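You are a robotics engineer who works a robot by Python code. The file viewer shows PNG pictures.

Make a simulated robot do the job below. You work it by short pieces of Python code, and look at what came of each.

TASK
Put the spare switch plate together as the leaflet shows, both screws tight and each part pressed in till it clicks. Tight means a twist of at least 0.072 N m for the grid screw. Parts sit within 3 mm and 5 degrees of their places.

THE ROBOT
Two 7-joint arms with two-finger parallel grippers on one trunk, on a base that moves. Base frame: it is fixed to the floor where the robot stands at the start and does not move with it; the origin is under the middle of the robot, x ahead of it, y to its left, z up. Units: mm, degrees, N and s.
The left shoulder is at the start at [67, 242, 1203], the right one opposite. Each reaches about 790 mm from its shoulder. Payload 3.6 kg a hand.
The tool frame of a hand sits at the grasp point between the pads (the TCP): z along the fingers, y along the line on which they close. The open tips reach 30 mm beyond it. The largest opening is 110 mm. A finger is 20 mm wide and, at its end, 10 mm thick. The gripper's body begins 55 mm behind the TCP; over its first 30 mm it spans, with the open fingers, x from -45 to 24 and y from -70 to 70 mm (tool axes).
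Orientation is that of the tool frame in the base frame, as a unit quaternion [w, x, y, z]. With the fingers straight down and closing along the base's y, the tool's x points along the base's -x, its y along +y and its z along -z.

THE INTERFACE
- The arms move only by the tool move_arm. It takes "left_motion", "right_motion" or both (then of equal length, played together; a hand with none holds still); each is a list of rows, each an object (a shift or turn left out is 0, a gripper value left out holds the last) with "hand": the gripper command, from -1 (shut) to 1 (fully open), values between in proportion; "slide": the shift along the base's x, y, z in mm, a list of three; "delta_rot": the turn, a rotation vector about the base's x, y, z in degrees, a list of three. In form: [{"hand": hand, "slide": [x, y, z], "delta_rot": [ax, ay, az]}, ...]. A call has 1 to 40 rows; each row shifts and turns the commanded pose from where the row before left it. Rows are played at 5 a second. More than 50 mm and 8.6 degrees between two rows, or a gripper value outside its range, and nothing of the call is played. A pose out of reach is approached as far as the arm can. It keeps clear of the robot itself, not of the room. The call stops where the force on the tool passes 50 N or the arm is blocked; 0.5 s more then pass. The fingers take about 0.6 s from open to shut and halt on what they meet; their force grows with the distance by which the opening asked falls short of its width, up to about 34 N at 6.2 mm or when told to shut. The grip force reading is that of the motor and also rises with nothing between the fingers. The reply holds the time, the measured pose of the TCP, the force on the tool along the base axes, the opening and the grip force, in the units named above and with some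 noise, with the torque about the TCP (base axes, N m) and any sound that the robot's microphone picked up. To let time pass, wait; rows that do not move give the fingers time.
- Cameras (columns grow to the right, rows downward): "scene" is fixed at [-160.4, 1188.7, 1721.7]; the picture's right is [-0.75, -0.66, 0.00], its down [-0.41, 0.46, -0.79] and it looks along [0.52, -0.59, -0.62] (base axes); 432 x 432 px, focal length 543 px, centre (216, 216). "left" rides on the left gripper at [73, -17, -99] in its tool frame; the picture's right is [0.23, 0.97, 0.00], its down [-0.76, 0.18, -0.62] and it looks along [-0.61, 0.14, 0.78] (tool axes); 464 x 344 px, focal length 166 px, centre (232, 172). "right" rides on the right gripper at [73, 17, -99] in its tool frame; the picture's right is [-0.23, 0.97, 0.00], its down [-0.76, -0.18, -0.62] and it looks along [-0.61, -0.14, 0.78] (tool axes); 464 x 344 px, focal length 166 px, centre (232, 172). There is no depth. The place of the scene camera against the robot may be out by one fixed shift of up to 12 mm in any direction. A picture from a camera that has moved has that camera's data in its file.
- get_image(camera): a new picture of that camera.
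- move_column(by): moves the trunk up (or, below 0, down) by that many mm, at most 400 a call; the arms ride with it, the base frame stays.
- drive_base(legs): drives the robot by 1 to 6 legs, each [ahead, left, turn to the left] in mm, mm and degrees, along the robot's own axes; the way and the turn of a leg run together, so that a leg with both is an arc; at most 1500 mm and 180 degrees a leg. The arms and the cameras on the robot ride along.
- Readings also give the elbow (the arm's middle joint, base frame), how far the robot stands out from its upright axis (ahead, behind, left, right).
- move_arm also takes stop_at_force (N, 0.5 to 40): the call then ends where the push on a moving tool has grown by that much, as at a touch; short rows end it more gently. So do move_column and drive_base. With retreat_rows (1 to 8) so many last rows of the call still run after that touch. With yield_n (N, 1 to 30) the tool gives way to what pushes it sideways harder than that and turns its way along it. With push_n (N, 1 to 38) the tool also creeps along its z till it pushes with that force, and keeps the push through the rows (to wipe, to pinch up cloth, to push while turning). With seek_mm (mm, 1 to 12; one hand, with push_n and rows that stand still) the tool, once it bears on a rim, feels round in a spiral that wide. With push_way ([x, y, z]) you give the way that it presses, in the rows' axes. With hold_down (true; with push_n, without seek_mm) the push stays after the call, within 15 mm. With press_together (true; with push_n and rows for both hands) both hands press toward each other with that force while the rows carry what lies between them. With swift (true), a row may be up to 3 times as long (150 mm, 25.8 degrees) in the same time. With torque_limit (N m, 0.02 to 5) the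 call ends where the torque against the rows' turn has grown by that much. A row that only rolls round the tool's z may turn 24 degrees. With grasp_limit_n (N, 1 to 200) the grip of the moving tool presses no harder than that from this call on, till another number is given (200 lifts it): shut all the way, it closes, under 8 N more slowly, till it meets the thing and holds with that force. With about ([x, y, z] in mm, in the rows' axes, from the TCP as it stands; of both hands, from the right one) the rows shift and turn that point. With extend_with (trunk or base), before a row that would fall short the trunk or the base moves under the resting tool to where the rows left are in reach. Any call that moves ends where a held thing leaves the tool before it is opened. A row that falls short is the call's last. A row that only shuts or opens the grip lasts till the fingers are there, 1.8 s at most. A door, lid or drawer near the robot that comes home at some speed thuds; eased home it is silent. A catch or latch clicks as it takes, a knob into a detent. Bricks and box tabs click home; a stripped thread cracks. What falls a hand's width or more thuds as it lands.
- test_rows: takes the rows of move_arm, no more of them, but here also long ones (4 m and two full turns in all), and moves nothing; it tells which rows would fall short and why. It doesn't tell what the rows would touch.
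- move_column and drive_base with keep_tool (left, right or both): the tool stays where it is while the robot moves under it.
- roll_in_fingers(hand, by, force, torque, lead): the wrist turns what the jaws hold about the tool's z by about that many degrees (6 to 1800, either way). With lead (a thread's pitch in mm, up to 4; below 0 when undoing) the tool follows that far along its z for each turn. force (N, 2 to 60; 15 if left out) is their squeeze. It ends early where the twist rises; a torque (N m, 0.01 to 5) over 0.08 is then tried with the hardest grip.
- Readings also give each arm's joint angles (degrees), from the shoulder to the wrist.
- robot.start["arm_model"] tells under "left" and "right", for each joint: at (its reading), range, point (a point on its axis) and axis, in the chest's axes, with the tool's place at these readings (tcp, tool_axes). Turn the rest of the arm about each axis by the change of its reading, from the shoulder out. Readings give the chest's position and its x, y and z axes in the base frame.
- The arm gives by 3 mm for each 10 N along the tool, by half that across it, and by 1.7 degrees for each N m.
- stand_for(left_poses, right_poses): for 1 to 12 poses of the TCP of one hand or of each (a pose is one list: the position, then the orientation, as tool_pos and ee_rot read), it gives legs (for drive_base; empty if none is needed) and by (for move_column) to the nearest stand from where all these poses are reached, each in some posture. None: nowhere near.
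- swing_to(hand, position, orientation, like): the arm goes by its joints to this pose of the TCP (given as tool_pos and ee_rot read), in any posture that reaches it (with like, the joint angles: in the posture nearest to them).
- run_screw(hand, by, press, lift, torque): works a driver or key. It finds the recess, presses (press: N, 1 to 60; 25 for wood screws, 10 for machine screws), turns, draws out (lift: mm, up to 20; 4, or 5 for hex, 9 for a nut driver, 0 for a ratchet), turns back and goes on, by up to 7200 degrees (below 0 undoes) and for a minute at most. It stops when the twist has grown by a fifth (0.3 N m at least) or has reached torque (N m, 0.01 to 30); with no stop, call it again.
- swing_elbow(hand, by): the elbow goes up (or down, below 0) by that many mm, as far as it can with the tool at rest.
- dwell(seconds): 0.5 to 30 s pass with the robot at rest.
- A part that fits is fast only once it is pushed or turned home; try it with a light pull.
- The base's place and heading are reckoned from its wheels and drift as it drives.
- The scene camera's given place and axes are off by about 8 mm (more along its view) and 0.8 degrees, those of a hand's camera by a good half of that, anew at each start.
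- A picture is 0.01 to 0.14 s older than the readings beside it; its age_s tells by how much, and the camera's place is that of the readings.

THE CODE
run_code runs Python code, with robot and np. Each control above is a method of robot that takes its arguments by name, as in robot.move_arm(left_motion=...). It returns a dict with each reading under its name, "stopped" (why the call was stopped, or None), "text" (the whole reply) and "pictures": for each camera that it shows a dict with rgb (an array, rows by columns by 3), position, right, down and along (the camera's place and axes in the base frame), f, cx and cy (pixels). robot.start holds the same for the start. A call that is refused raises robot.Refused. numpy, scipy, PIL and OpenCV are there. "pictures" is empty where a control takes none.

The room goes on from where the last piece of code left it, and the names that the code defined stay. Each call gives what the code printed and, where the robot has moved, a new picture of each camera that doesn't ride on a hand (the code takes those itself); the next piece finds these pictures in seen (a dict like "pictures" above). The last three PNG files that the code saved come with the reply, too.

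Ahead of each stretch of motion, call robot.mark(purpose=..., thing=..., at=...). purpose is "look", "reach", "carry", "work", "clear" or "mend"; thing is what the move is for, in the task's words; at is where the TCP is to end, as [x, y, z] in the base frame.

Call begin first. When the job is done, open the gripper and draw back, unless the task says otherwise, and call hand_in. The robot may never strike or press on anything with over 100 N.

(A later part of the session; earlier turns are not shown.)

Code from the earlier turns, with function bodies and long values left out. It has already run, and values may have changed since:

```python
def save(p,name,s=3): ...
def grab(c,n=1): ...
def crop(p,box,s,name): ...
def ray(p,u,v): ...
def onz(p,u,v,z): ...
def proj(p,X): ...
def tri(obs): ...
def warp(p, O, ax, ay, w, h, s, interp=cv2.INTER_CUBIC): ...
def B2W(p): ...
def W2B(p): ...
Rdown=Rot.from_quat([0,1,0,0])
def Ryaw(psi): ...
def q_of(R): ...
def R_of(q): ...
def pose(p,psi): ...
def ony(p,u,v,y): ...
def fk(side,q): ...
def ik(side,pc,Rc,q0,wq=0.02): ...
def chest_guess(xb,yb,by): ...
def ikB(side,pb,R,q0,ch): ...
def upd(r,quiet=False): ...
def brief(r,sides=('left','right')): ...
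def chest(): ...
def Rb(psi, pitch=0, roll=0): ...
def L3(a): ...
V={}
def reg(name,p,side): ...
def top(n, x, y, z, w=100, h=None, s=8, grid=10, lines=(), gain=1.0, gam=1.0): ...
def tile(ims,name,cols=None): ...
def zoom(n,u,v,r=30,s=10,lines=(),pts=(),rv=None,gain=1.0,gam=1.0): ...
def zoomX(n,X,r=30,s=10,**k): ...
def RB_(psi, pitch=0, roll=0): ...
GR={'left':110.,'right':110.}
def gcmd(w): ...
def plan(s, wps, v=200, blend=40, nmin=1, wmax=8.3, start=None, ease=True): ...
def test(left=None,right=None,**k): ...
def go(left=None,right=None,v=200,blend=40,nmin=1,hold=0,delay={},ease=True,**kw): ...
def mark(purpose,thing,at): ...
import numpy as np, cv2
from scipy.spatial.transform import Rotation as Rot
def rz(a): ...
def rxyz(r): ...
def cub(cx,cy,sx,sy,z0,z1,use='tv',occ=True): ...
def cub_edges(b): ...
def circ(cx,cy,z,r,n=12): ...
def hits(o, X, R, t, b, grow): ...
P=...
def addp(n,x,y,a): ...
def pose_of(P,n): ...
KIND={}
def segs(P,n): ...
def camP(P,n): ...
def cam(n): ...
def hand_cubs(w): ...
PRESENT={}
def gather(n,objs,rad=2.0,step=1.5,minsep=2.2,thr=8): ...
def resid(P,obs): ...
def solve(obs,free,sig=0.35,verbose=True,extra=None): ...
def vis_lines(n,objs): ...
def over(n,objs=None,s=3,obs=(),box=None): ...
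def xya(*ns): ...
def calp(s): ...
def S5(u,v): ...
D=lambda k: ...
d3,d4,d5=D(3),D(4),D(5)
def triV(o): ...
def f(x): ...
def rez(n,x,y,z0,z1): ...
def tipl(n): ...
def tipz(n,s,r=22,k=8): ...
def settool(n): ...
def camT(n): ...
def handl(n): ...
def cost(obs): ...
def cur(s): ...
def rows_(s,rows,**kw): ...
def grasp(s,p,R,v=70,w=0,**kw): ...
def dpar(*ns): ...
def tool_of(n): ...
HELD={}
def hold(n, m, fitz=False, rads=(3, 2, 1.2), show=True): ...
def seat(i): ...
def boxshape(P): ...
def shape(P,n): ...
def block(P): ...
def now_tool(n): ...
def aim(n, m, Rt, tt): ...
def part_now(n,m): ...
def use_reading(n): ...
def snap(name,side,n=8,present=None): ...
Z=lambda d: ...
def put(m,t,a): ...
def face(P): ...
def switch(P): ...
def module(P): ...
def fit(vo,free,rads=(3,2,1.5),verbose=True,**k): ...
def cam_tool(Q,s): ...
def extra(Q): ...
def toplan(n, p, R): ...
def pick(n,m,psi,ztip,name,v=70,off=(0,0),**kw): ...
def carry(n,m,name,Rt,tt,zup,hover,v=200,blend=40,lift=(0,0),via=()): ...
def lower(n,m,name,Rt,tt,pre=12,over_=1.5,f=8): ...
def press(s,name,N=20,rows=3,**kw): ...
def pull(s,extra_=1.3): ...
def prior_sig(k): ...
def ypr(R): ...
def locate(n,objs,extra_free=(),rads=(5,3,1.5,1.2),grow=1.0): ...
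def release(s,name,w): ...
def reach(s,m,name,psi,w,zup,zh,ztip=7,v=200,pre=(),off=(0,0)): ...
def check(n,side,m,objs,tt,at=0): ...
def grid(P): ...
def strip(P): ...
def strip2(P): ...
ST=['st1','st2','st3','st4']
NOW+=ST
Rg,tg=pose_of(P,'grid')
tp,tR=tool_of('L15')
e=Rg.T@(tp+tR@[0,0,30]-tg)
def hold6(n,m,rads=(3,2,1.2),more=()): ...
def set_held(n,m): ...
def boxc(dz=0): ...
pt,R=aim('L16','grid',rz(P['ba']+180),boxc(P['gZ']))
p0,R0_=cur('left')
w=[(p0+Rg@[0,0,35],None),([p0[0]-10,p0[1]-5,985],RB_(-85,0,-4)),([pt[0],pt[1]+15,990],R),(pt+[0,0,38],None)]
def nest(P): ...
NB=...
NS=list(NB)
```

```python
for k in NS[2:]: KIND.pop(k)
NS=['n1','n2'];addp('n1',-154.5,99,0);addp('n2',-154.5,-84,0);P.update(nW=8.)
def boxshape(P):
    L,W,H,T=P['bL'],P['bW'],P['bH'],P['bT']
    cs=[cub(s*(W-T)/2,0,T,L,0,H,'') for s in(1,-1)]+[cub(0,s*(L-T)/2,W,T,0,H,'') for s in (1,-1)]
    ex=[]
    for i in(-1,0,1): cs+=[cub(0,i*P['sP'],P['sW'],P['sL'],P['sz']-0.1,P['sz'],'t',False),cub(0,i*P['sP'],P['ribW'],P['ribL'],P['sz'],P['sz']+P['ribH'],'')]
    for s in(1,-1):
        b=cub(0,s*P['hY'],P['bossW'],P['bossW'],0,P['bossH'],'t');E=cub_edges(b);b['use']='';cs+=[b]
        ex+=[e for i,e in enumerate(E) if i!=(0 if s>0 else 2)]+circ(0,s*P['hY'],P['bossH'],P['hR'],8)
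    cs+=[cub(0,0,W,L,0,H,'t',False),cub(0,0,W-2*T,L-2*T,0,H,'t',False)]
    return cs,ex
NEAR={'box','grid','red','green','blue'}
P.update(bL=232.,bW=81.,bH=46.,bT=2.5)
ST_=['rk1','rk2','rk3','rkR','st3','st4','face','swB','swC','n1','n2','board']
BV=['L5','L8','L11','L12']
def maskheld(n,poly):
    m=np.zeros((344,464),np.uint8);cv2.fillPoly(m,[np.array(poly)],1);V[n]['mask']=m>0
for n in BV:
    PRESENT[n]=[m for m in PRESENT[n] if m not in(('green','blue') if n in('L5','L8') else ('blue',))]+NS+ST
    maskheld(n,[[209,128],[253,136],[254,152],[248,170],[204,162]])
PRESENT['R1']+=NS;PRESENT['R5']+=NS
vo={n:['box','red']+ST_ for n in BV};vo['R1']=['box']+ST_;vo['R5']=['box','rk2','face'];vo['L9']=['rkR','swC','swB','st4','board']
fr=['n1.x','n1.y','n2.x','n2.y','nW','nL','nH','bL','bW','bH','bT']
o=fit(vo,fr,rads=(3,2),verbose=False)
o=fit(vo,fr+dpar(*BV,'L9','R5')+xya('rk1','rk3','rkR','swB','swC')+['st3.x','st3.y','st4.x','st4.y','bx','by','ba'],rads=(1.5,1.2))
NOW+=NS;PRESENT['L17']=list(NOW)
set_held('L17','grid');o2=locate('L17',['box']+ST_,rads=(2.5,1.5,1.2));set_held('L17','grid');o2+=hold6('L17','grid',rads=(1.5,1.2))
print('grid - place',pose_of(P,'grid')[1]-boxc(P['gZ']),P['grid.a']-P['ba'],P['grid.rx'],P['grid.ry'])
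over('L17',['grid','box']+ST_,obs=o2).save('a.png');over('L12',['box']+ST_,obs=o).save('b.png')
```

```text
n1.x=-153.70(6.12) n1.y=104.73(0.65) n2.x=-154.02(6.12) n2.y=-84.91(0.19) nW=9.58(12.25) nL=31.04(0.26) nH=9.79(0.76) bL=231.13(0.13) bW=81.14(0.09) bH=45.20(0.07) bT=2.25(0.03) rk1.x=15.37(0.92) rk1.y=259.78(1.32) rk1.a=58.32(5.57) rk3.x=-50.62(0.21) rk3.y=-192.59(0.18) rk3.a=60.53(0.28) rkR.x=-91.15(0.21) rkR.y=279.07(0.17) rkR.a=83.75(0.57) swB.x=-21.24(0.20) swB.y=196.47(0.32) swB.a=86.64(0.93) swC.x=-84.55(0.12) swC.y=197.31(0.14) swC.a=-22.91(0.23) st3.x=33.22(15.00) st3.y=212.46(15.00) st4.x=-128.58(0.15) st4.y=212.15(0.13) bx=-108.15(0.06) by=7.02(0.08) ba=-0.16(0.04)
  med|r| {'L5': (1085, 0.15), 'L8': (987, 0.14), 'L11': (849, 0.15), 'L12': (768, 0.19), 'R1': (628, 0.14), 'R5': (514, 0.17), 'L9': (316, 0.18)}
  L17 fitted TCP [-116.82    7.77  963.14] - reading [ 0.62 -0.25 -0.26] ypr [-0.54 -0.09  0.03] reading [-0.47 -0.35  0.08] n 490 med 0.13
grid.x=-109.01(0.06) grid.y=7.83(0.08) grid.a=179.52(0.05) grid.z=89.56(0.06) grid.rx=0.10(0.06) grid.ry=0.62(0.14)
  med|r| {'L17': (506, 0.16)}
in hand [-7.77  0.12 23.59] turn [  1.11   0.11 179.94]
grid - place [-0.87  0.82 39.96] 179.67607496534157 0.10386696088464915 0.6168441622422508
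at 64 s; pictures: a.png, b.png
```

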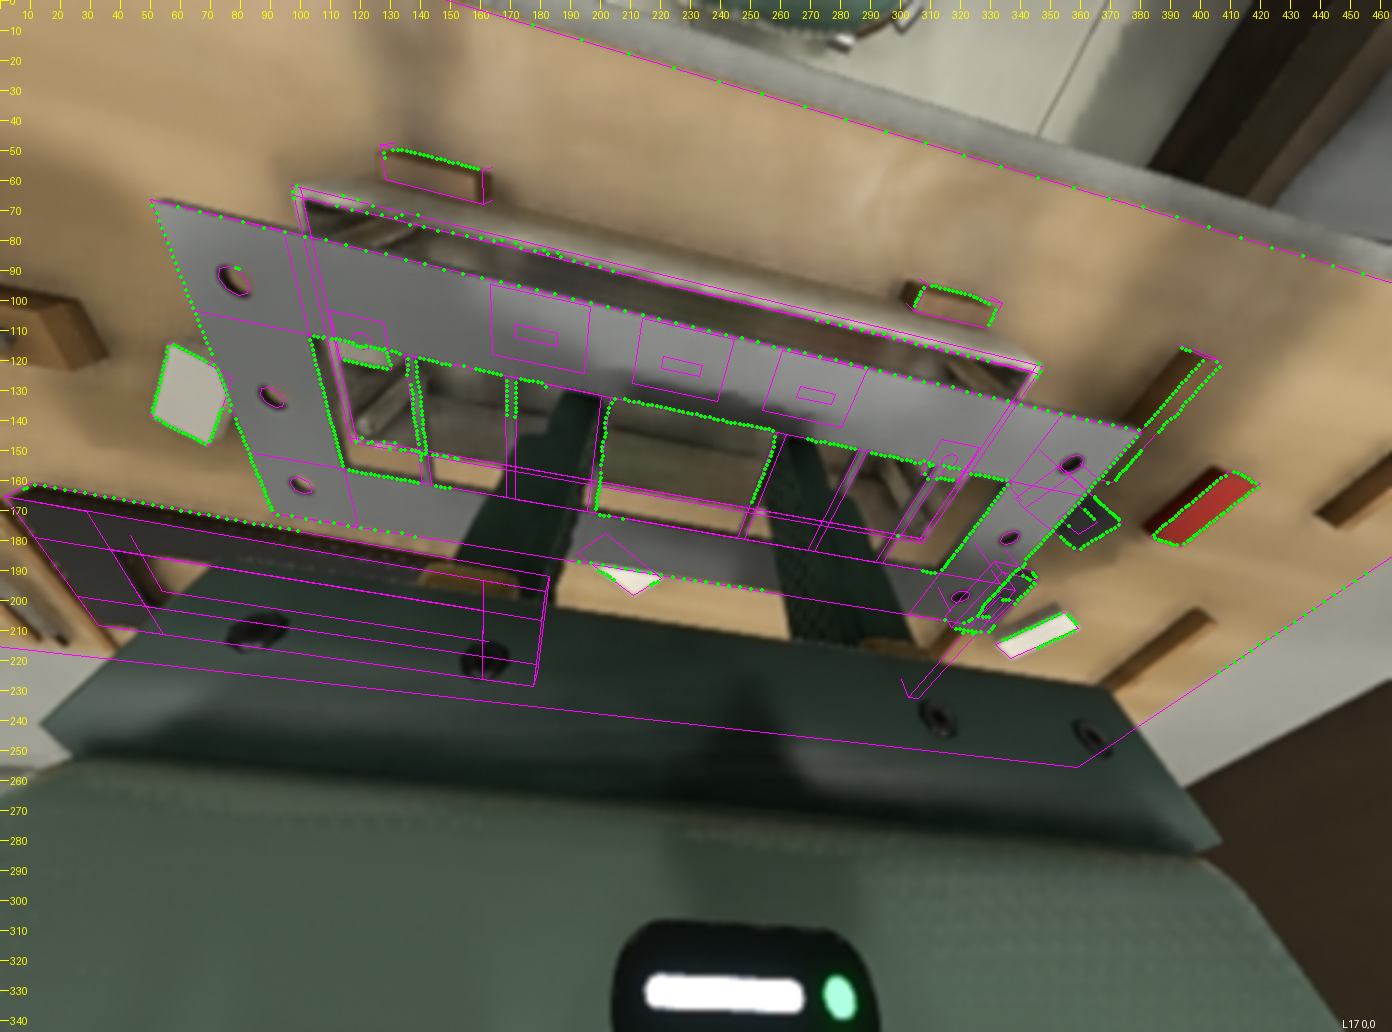

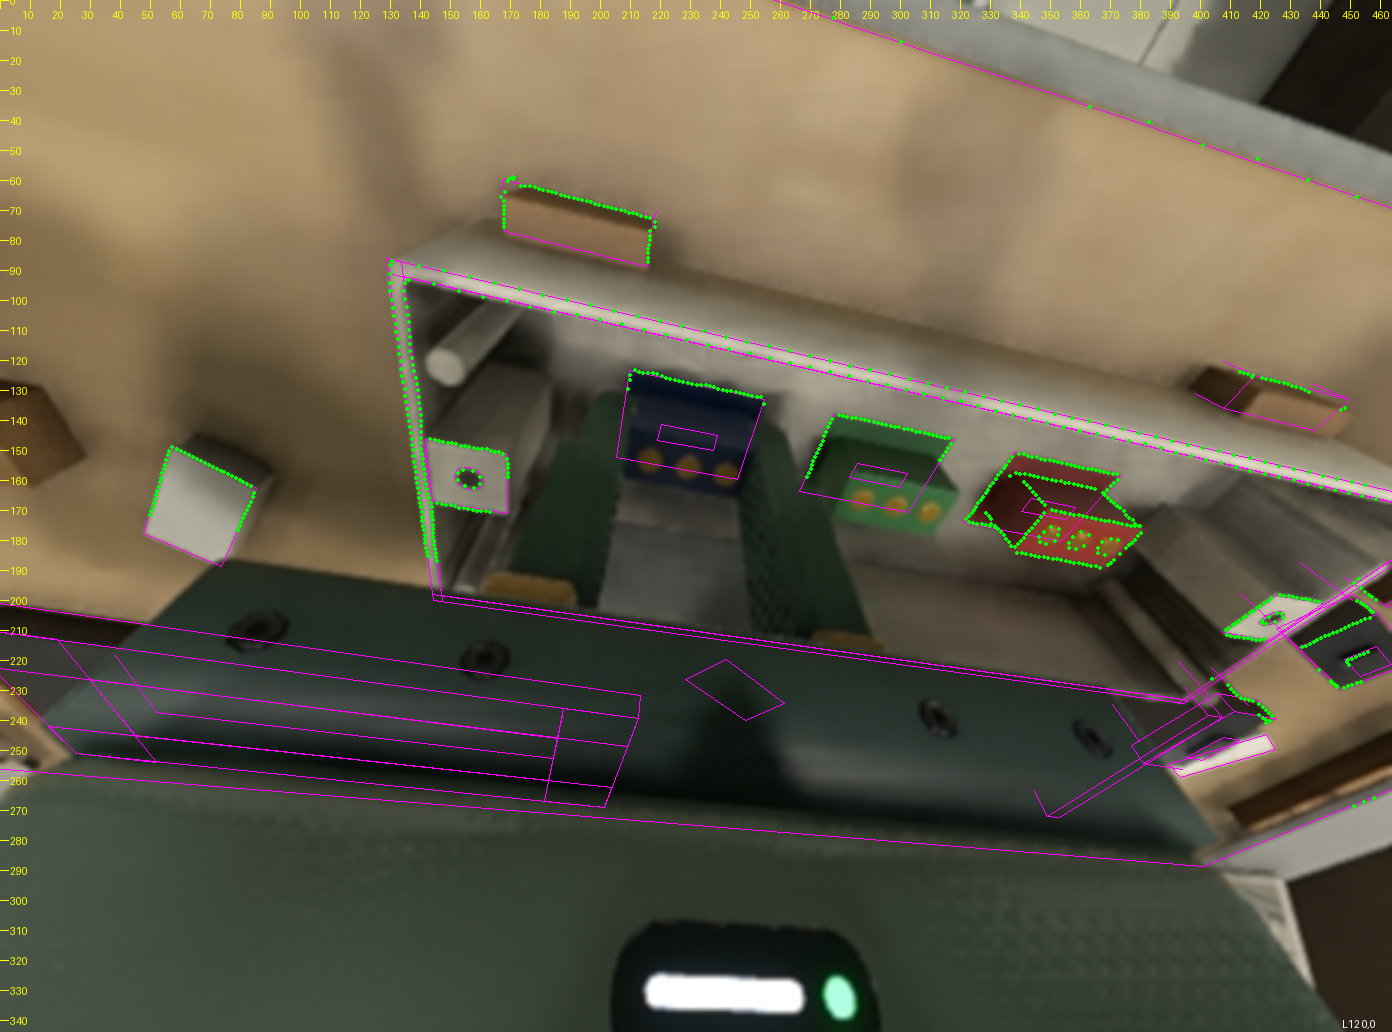

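```python
ST_=[m for m in ST_ if m not in NS]
def gcheck(n):
    snap(n,'left');set_held(n,'grid');o=locate(n,['box']+ST_,rads=(3,1.5,1.2));set_held(n,'grid');o+=hold6(n,'grid',rads=(1.5,1.2))
    print('grid - place',pose_of(P,'grid')[1]-boxc(P['gZ']),'yaw',round((P['grid.a']-P['ba']+90)%180-90,2),'tilt',round(P['grid.rx'],2),round(P['grid.ry'],2));return o
set_held('L17','grid');locate('L17',['box']+ST_,rads=(1.5,1.2));set_held('L17','grid')
pt,R=aim('L17','grid',rz(P['ba']+180),boxc(P['gZ']))
mark('carry','grid',pt)
go(left=[(pt+[0,0,24],R),(pt+[0,0,11.5],None)],v=45,blend=5,hold=1)
o=gcheck('L18')
over('L18',['grid','box']+ST_,obs=o).save('a.png')
```

```text
L17 fitted TCP [-116.85    7.65  963.11] - reading [ 0.59 -0.37 -0.29] ypr [-0.53 -0.1   0.04] reading [-0.47 -0.35  0.08] n 442 med 0.13
stopped: None | left joints allow a turn about the tool's z of: [340.0, -100.0] | t 65.3
  left pB [-115.83    6.11  932.7 ] ypr [-0.13 -1.01 -0.23] F [ 0.2  -0.46  0.2 ] T [ 0.02  0.03 -0.04] w 47.6 21.9 q [ 113.   11. -105.  114.  121.  -88.  127.]
  L18 fitted TCP [-116.6     5.96  933.19] - reading [-0.77 -0.15  0.49] ypr [ 0.   -1.03 -0.19] reading [-0.13 -1.01 -0.23] n 522 med 0.15
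grid.x=-108.40(0.06) grid.y=6.01(0.09) grid.a=-179.95(0.05) grid.z=59.77(0.07) grid.rx=-0.10(0.06) grid.ry=-0.37(0.13)
  med|r| {'L18': (567, 0.14)}
in hand [-7.78  0.12 23.56] turn [  1.05   0.13 179.95]
grid - place [-0.26 -1.01 10.17] yaw 0.21 tilt -0.1 -0.37
at 65 s; pictures: scene, a.png
```

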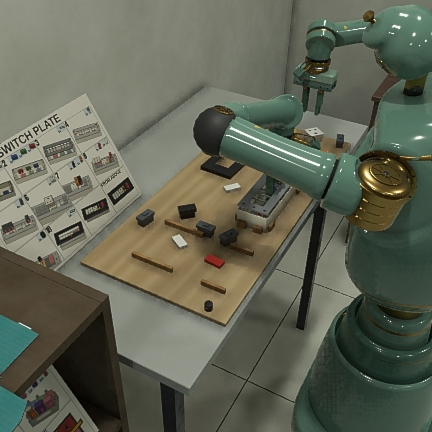

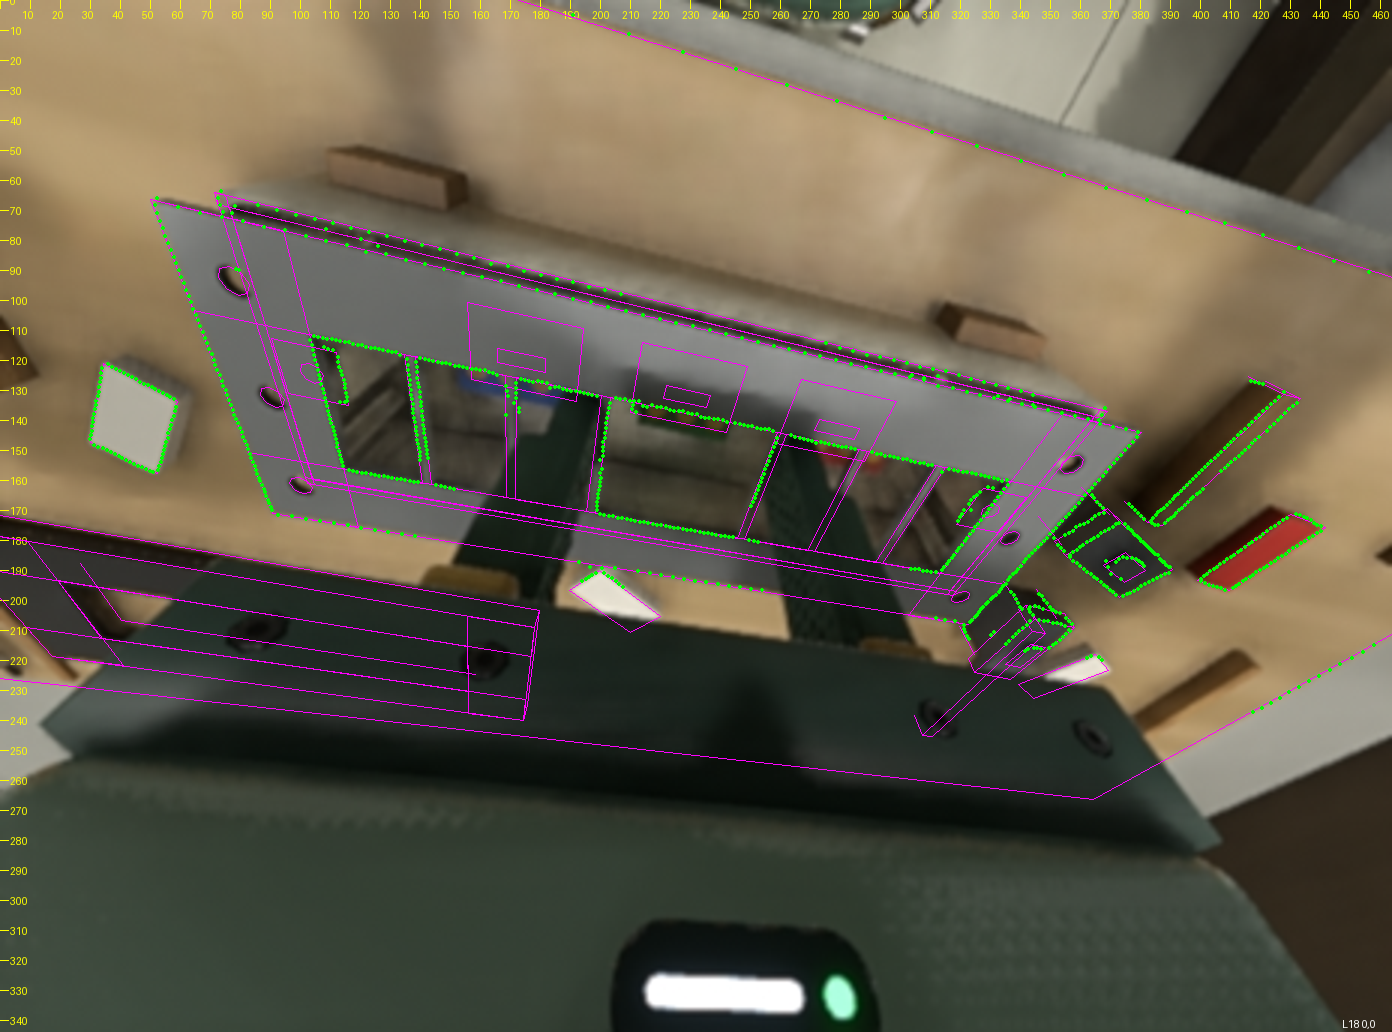

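```python
pt,R=aim('L18','grid',rz(P['ba']+180),boxc(P['gZ']))
mark('carry','grid',pt)
go(left=[(pt+[0,0,9],R),(pt+[0,0,-2],None)],v=10,blend=0.05,stop_at_force=5,ease=False)
o=gcheck('L19')
over('L19',['grid','box'],obs=()).save('a.png');save(V['L19'],'b.png')
```

```text
stopped: stopped in row 7 (left hand): the force on the tool changed by as much as was asked; the commanded pose now lies on the row's line, as far along as the tool got | left joints allow a turn about the tool's z of: [340.0, -100.0] / stopped in row 7 (left hand): the force on the tool changed by as much as was asked; the commanded pose now lies on the row's line, as far along as the tool got | t 67.4
  left pB [-115.23    7.82  924.7 ] ypr [-0.   -0.58  0.05] F [-1.33 -0.41 -0.8 ] T [ 0.02  0.01 -0.02] w 47.6 22.4 q [ 112.   11. -105.  114.  120.  -88.  127.]
  L19 fitted TCP [-116.03    7.57  922.9 ] - reading [-0.8  -0.25 -1.8 ] ypr [-0.14 -0.65  0.  ] reading [-0.   -0.58  0.05] n 521 med 0.14
grid.x=-107.78(0.05) grid.y=7.64(0.08) grid.a=179.88(0.05) grid.z=49.31(0.06) grid.rx=0.13(0.06) grid.ry=0.11(0.12)
  med|r| {'L19': (576, 0.11)}
in hand [-7.99  0.09 23.68] turn [  1.2    0.2  179.97]
grid - place [ 0.37  0.62 -0.29] yaw 0.05 tilt 0.13 0.11
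at 67 s; pictures: scene, a.png, b.png
```

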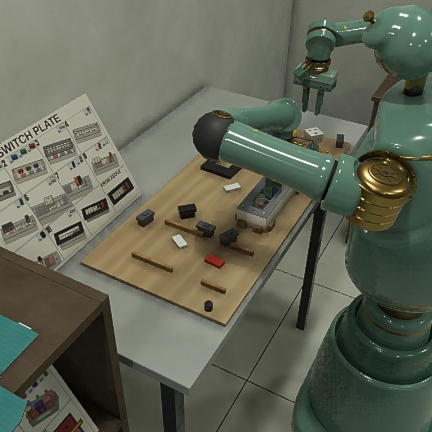

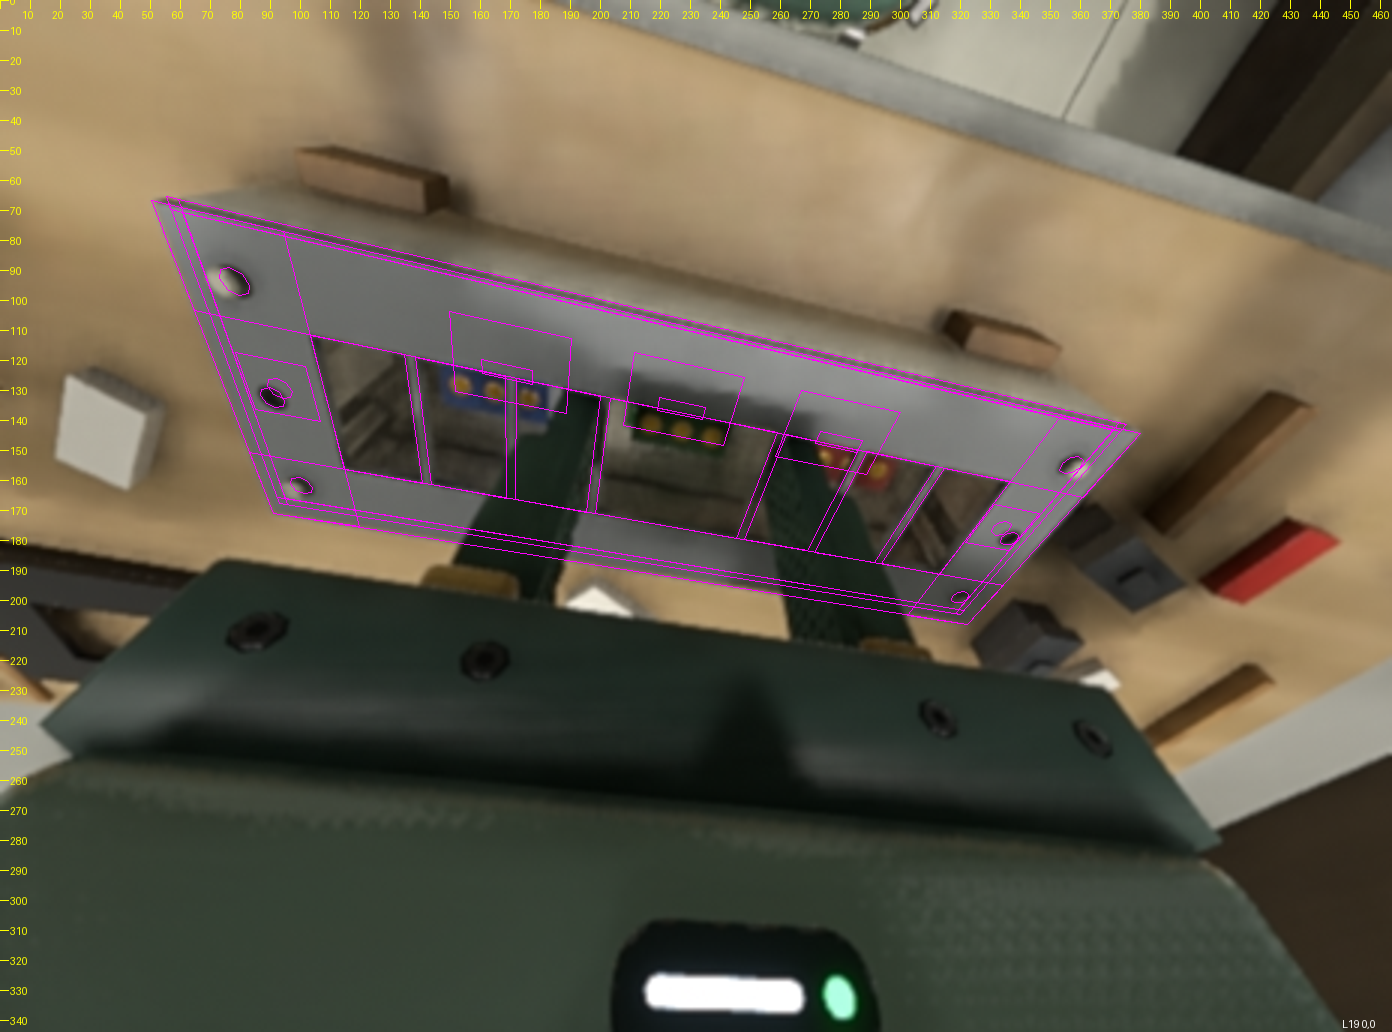

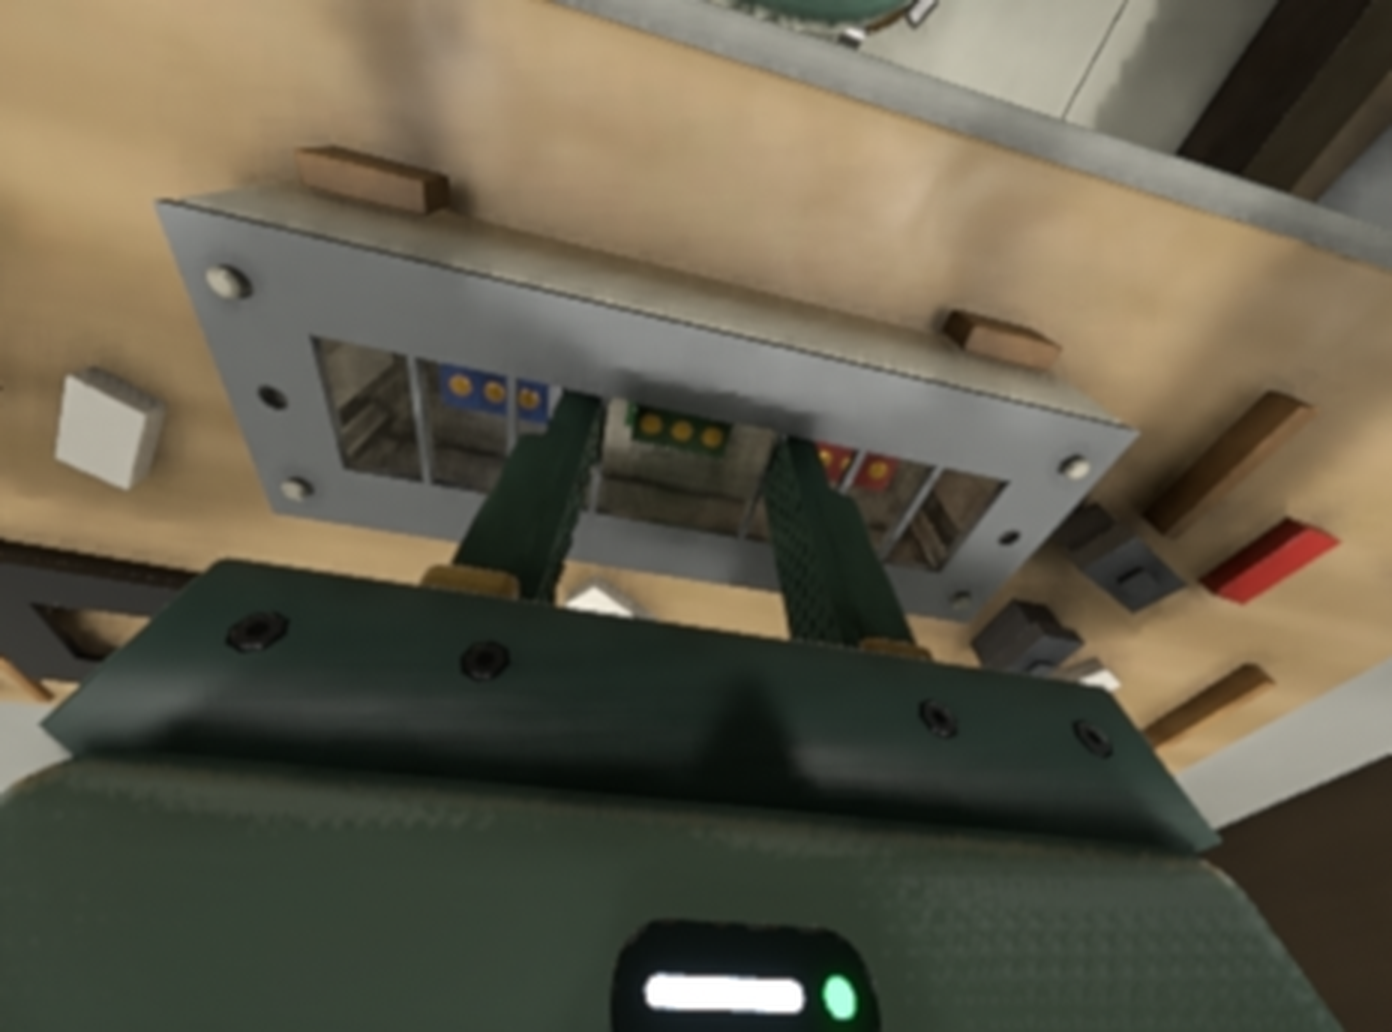

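```python
r=press('left','grid',18)
o=gcheck('L20')
```

```text
stopped: None | left joints allow a turn about the tool's z of: [330.0, -100.0] | t 68.1
  left pB [-115.25    7.72  924.3 ] ypr [-0.   -0.71  0.15] F [-1.01  2.29 20.  ] T [ 0.15  0.1  -0.05] w 47.6 22.1 q [ 112.   11. -105.  113.  120.  -88.  127.]
  cur [-115.25    7.72  924.3 ]
  L20 fitted TCP [-115.99    7.29  922.64] - reading [-0.74 -0.43 -1.66] ypr [-0.11 -0.71  0.09] reading [-0.   -0.71  0.15] n 523 med 0.13
grid.x=-107.73(0.05) grid.y=7.42(0.08) grid.a=179.92(0.04) grid.z=49.09(0.07) grid.rx=0.23(0.06) grid.ry=0.06(0.13)
  med|r| {'L20': (579, 0.11)}
in hand [-7.97  0.11 23.65] turn [  1.22   0.22 179.97]
grid - place [ 0.41  0.4  -0.51] yaw 0.08 tilt 0.23 0.06
at 68 s; pictures: scene
```

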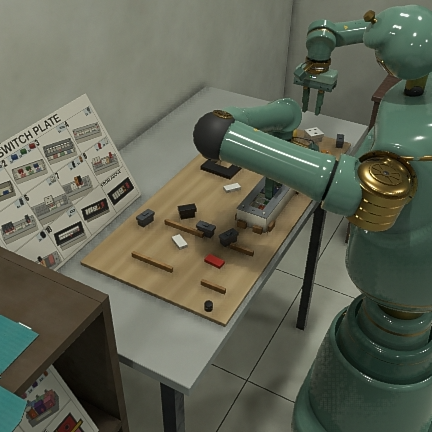

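```python
_grid=grid
def grid_b(P):
    cs,ex=_grid(P)
    for c in cs[:8]: c['use']='tb'
    return cs,ex
KIND['grid']=grid_b
keep=dict(P);P['gT']=3.5
ims=[]
for n in('L17','L20'):
    set_held(n,'grid')
    for T in(3.,4.):
        P['gT']=T;ims.append(over(n,['grid'],s=12,box=(122,135,30,28)))
    P['gT']=3.5;o=[x for x in gather(n,['grid'],1.2,minsep=1.2)];solve(o,['gT'])
tile(ims,'a.png',2)
P.update(keep);KIND['grid']=_grid
snap('S3','scene',10)
tile([zoom('S3',262,212,35,18,rv=25)],'b.png')
```

```text
gT=3.10(0.09)
  med|r| {'L17': (698, 0.15)}
gT=3.62(0.12)
  med|r| {'L20': (719, 0.11)}
at 68 s; pictures: a.png, b.png
```

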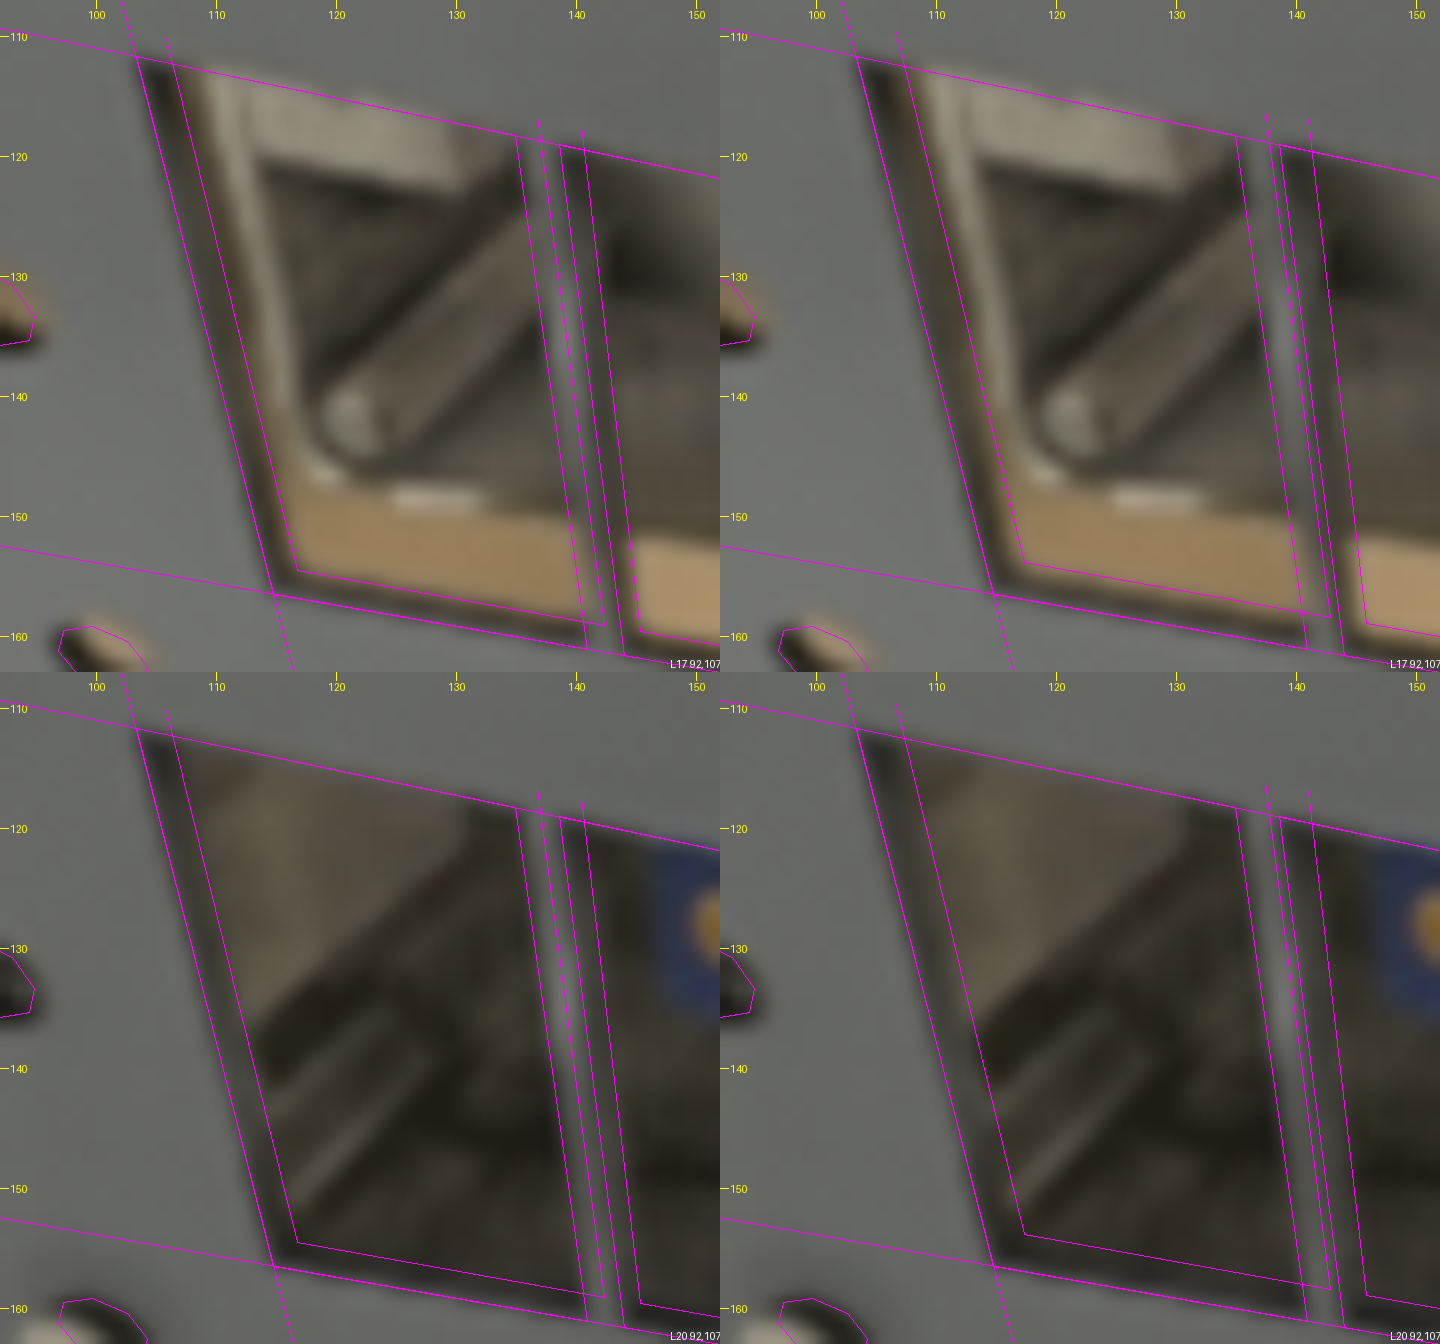

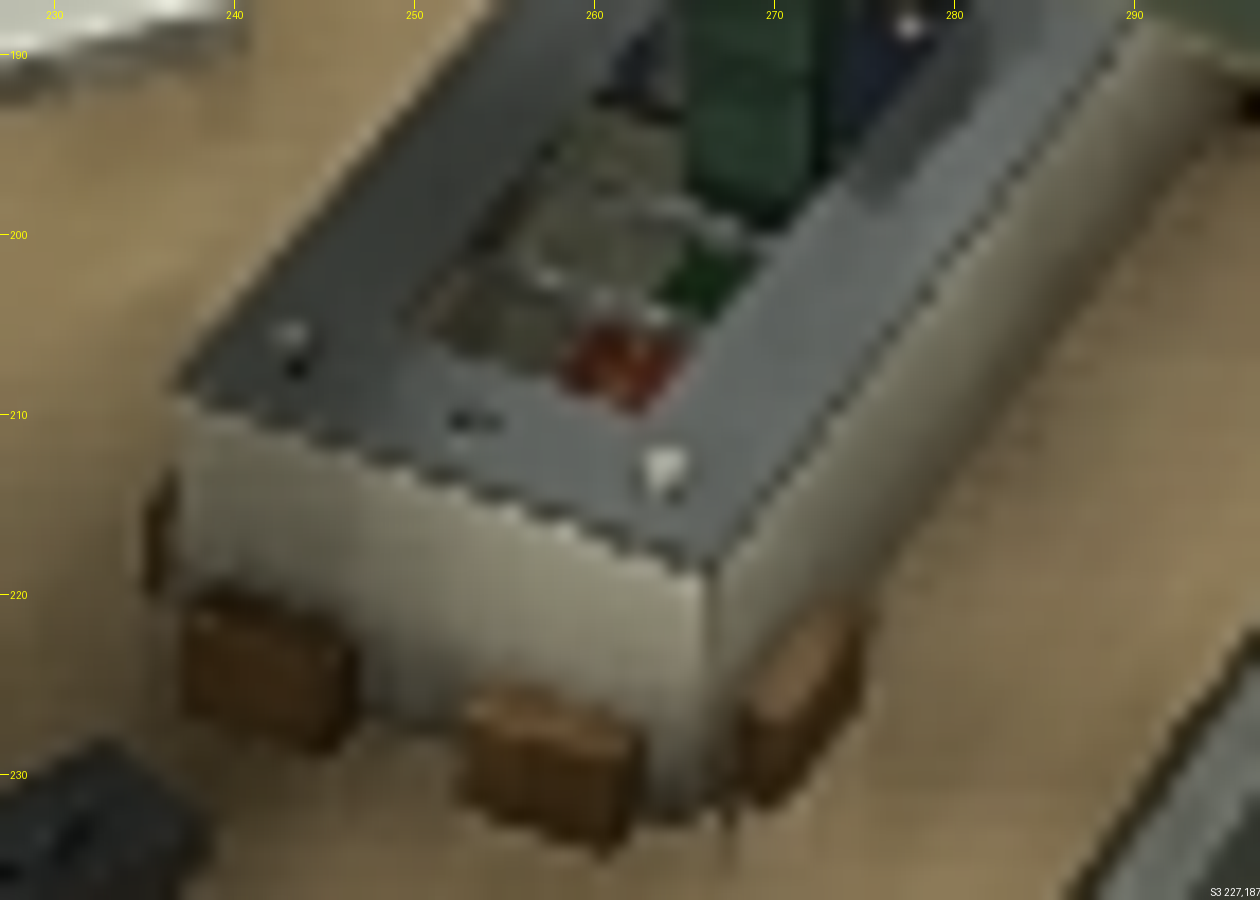

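```python
r=press('left','grid',30)
o=gcheck('L21')
```

```text
stopped: None | left joints allow a turn about the tool's z of: [330.0, -100.0] | t 69.4
  left pB [-116.19    5.89  922.  ] ypr [-0.   -0.95  0.24] F [-1.69  3.78 26.  ] T [0.12 0.03 0.06] w 47.9 19.8 q [ 112.   11. -105.  113.  120.  -88.  127.]
  cur [-116.19    5.89  922.  ]
  L21 fitted TCP [-116.08    6.9   921.4 ] - reading [ 0.11  1.01 -0.6 ] ypr [-0.06 -1.06  0.3 ] reading [-0.   -0.95  0.24] n 496 med 0.12
grid.x=-107.68(0.05) grid.y=6.96(0.09) grid.a=179.98(0.05) grid.z=48.96(0.06) grid.rx=0.37(0.07) grid.ry=-0.08(0.12)
  med|r| {'L21': (562, 0.1)}
in hand [-7.98 -0.05 22.59] turn [  1.53   0.11 179.96]
grid - place [ 0.47 -0.06 -0.64] yaw 0.14 tilt 0.37 -0.08
at 69 s; pictures: scene
```

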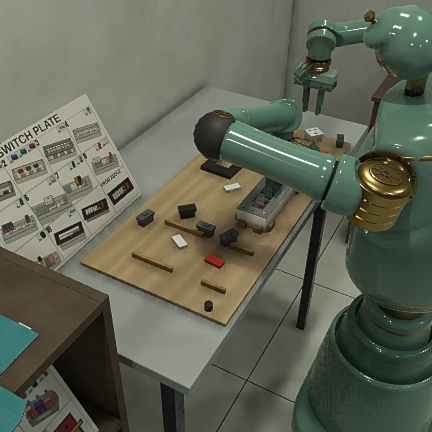

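```python
tile([zoom('R11',240,48,16,14),zoom('R11',248,97,16,14),zoom('R2',121,231,16,14),zoom('R1',128,145,16,14),zoom('S0',295,147,16,14),zoom('L17',16,112,16,14)],'a.png',3)
print(triV(dict(R11=(240.3,47.8),R1=d4(549,575),R2=d3(362,700))))
print(triV(dict(R11=(248,97),R1=d4(476,593),S0=S5(1044,162))))
```

```text
(array([ -68.62, -242.91,  873.22]), [array([-0.34,  0.03]), array([-0.01,  0.14]), array([ 0.11, -0.1 ])])
(array([ -68.44, -292.43,  874.83]), [array([ 0.12, -0.29]), array([-0.09,  0.24]), array([0.17, 0.15])])
at 69 s; pictures: a.png
```

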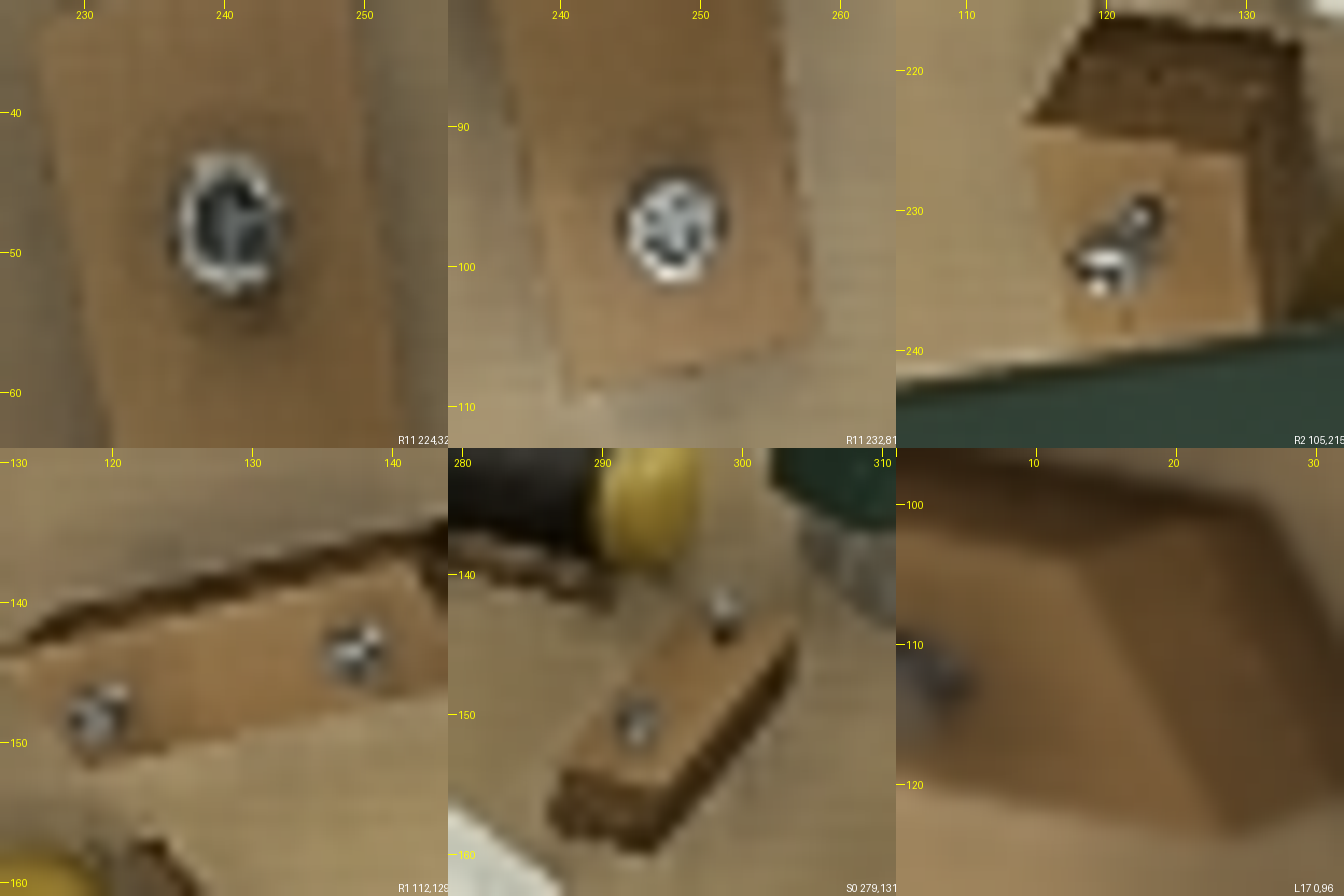

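```python
mark('clear','grid',cur('left')[0]+[0,0,60])
r=rows_('left',[Z(5),Z(3.3),{'hand':gcmd(58)}],grasp_limit_n=200);GR['left']=58.
p0=cur('left')[0]
SC=[np.array([-68.6,-242.7,876.]),np.array([-68.5,-292.5,876.])]
mark('reach','first grid screw',SC[0]+[0,0,25])
go(left=[(p0+[0,0,60],None),([-70,330,1030],RB_(-30),58)],right=[(SC[0]+[0,0,80],RB_(-90),24),(SC[0]+[0,0,47],None)],hold=1)
snap('R12','right');snap('S4','scene')
save(V['R12'],'a.png')
tile([zoomX('R12',SC[0],22,16),zoomX('R12',SC[1],22,16)],'b.png')
```

```text
stopped: None | left joints allow a turn about the tool's z of: [340.0, -100.0] | t 70.4
  left pB [-115.42    6.12  919.5 ] ypr [-0.   -0.46 -0.05] F [-0.4   0.92  0.1 ] T [-0.01 -0.01 -0.04] w 57.5 0.0 q [ 111.   11. -105.  114.  120.  -88.  127.]
  cur [-115.42    6.12  919.5 ]
stopped: None | left joints allow a turn about the tool's z of: [260.0, -130.0] / right joints allow a turn about the tool's z of: [260.0, -120.0] | t 73.3
  left pB [ -69.93  328.19 1030.8 ] ypr [-30.24  -0.21   0.15] F [-0.01  0.41 -0.1 ] T [ 0.02 -0.01  0.04] w 57.5 0.0 q [ 121.   70.  -97.  121.  142. -119.   62.]
  right pB [ -68.71 -242.33  921.8 ] ypr [-90.19   0.07   0.09] F [ 0.1  -0.02 -0.6 ] T [ 0.03 -0.01  0.04] w 24.4 0.1 q [ 113.   59. -110.  124. -118.   94.  -55.]
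at 73 s; pictures: scene, a.png, b.png
```

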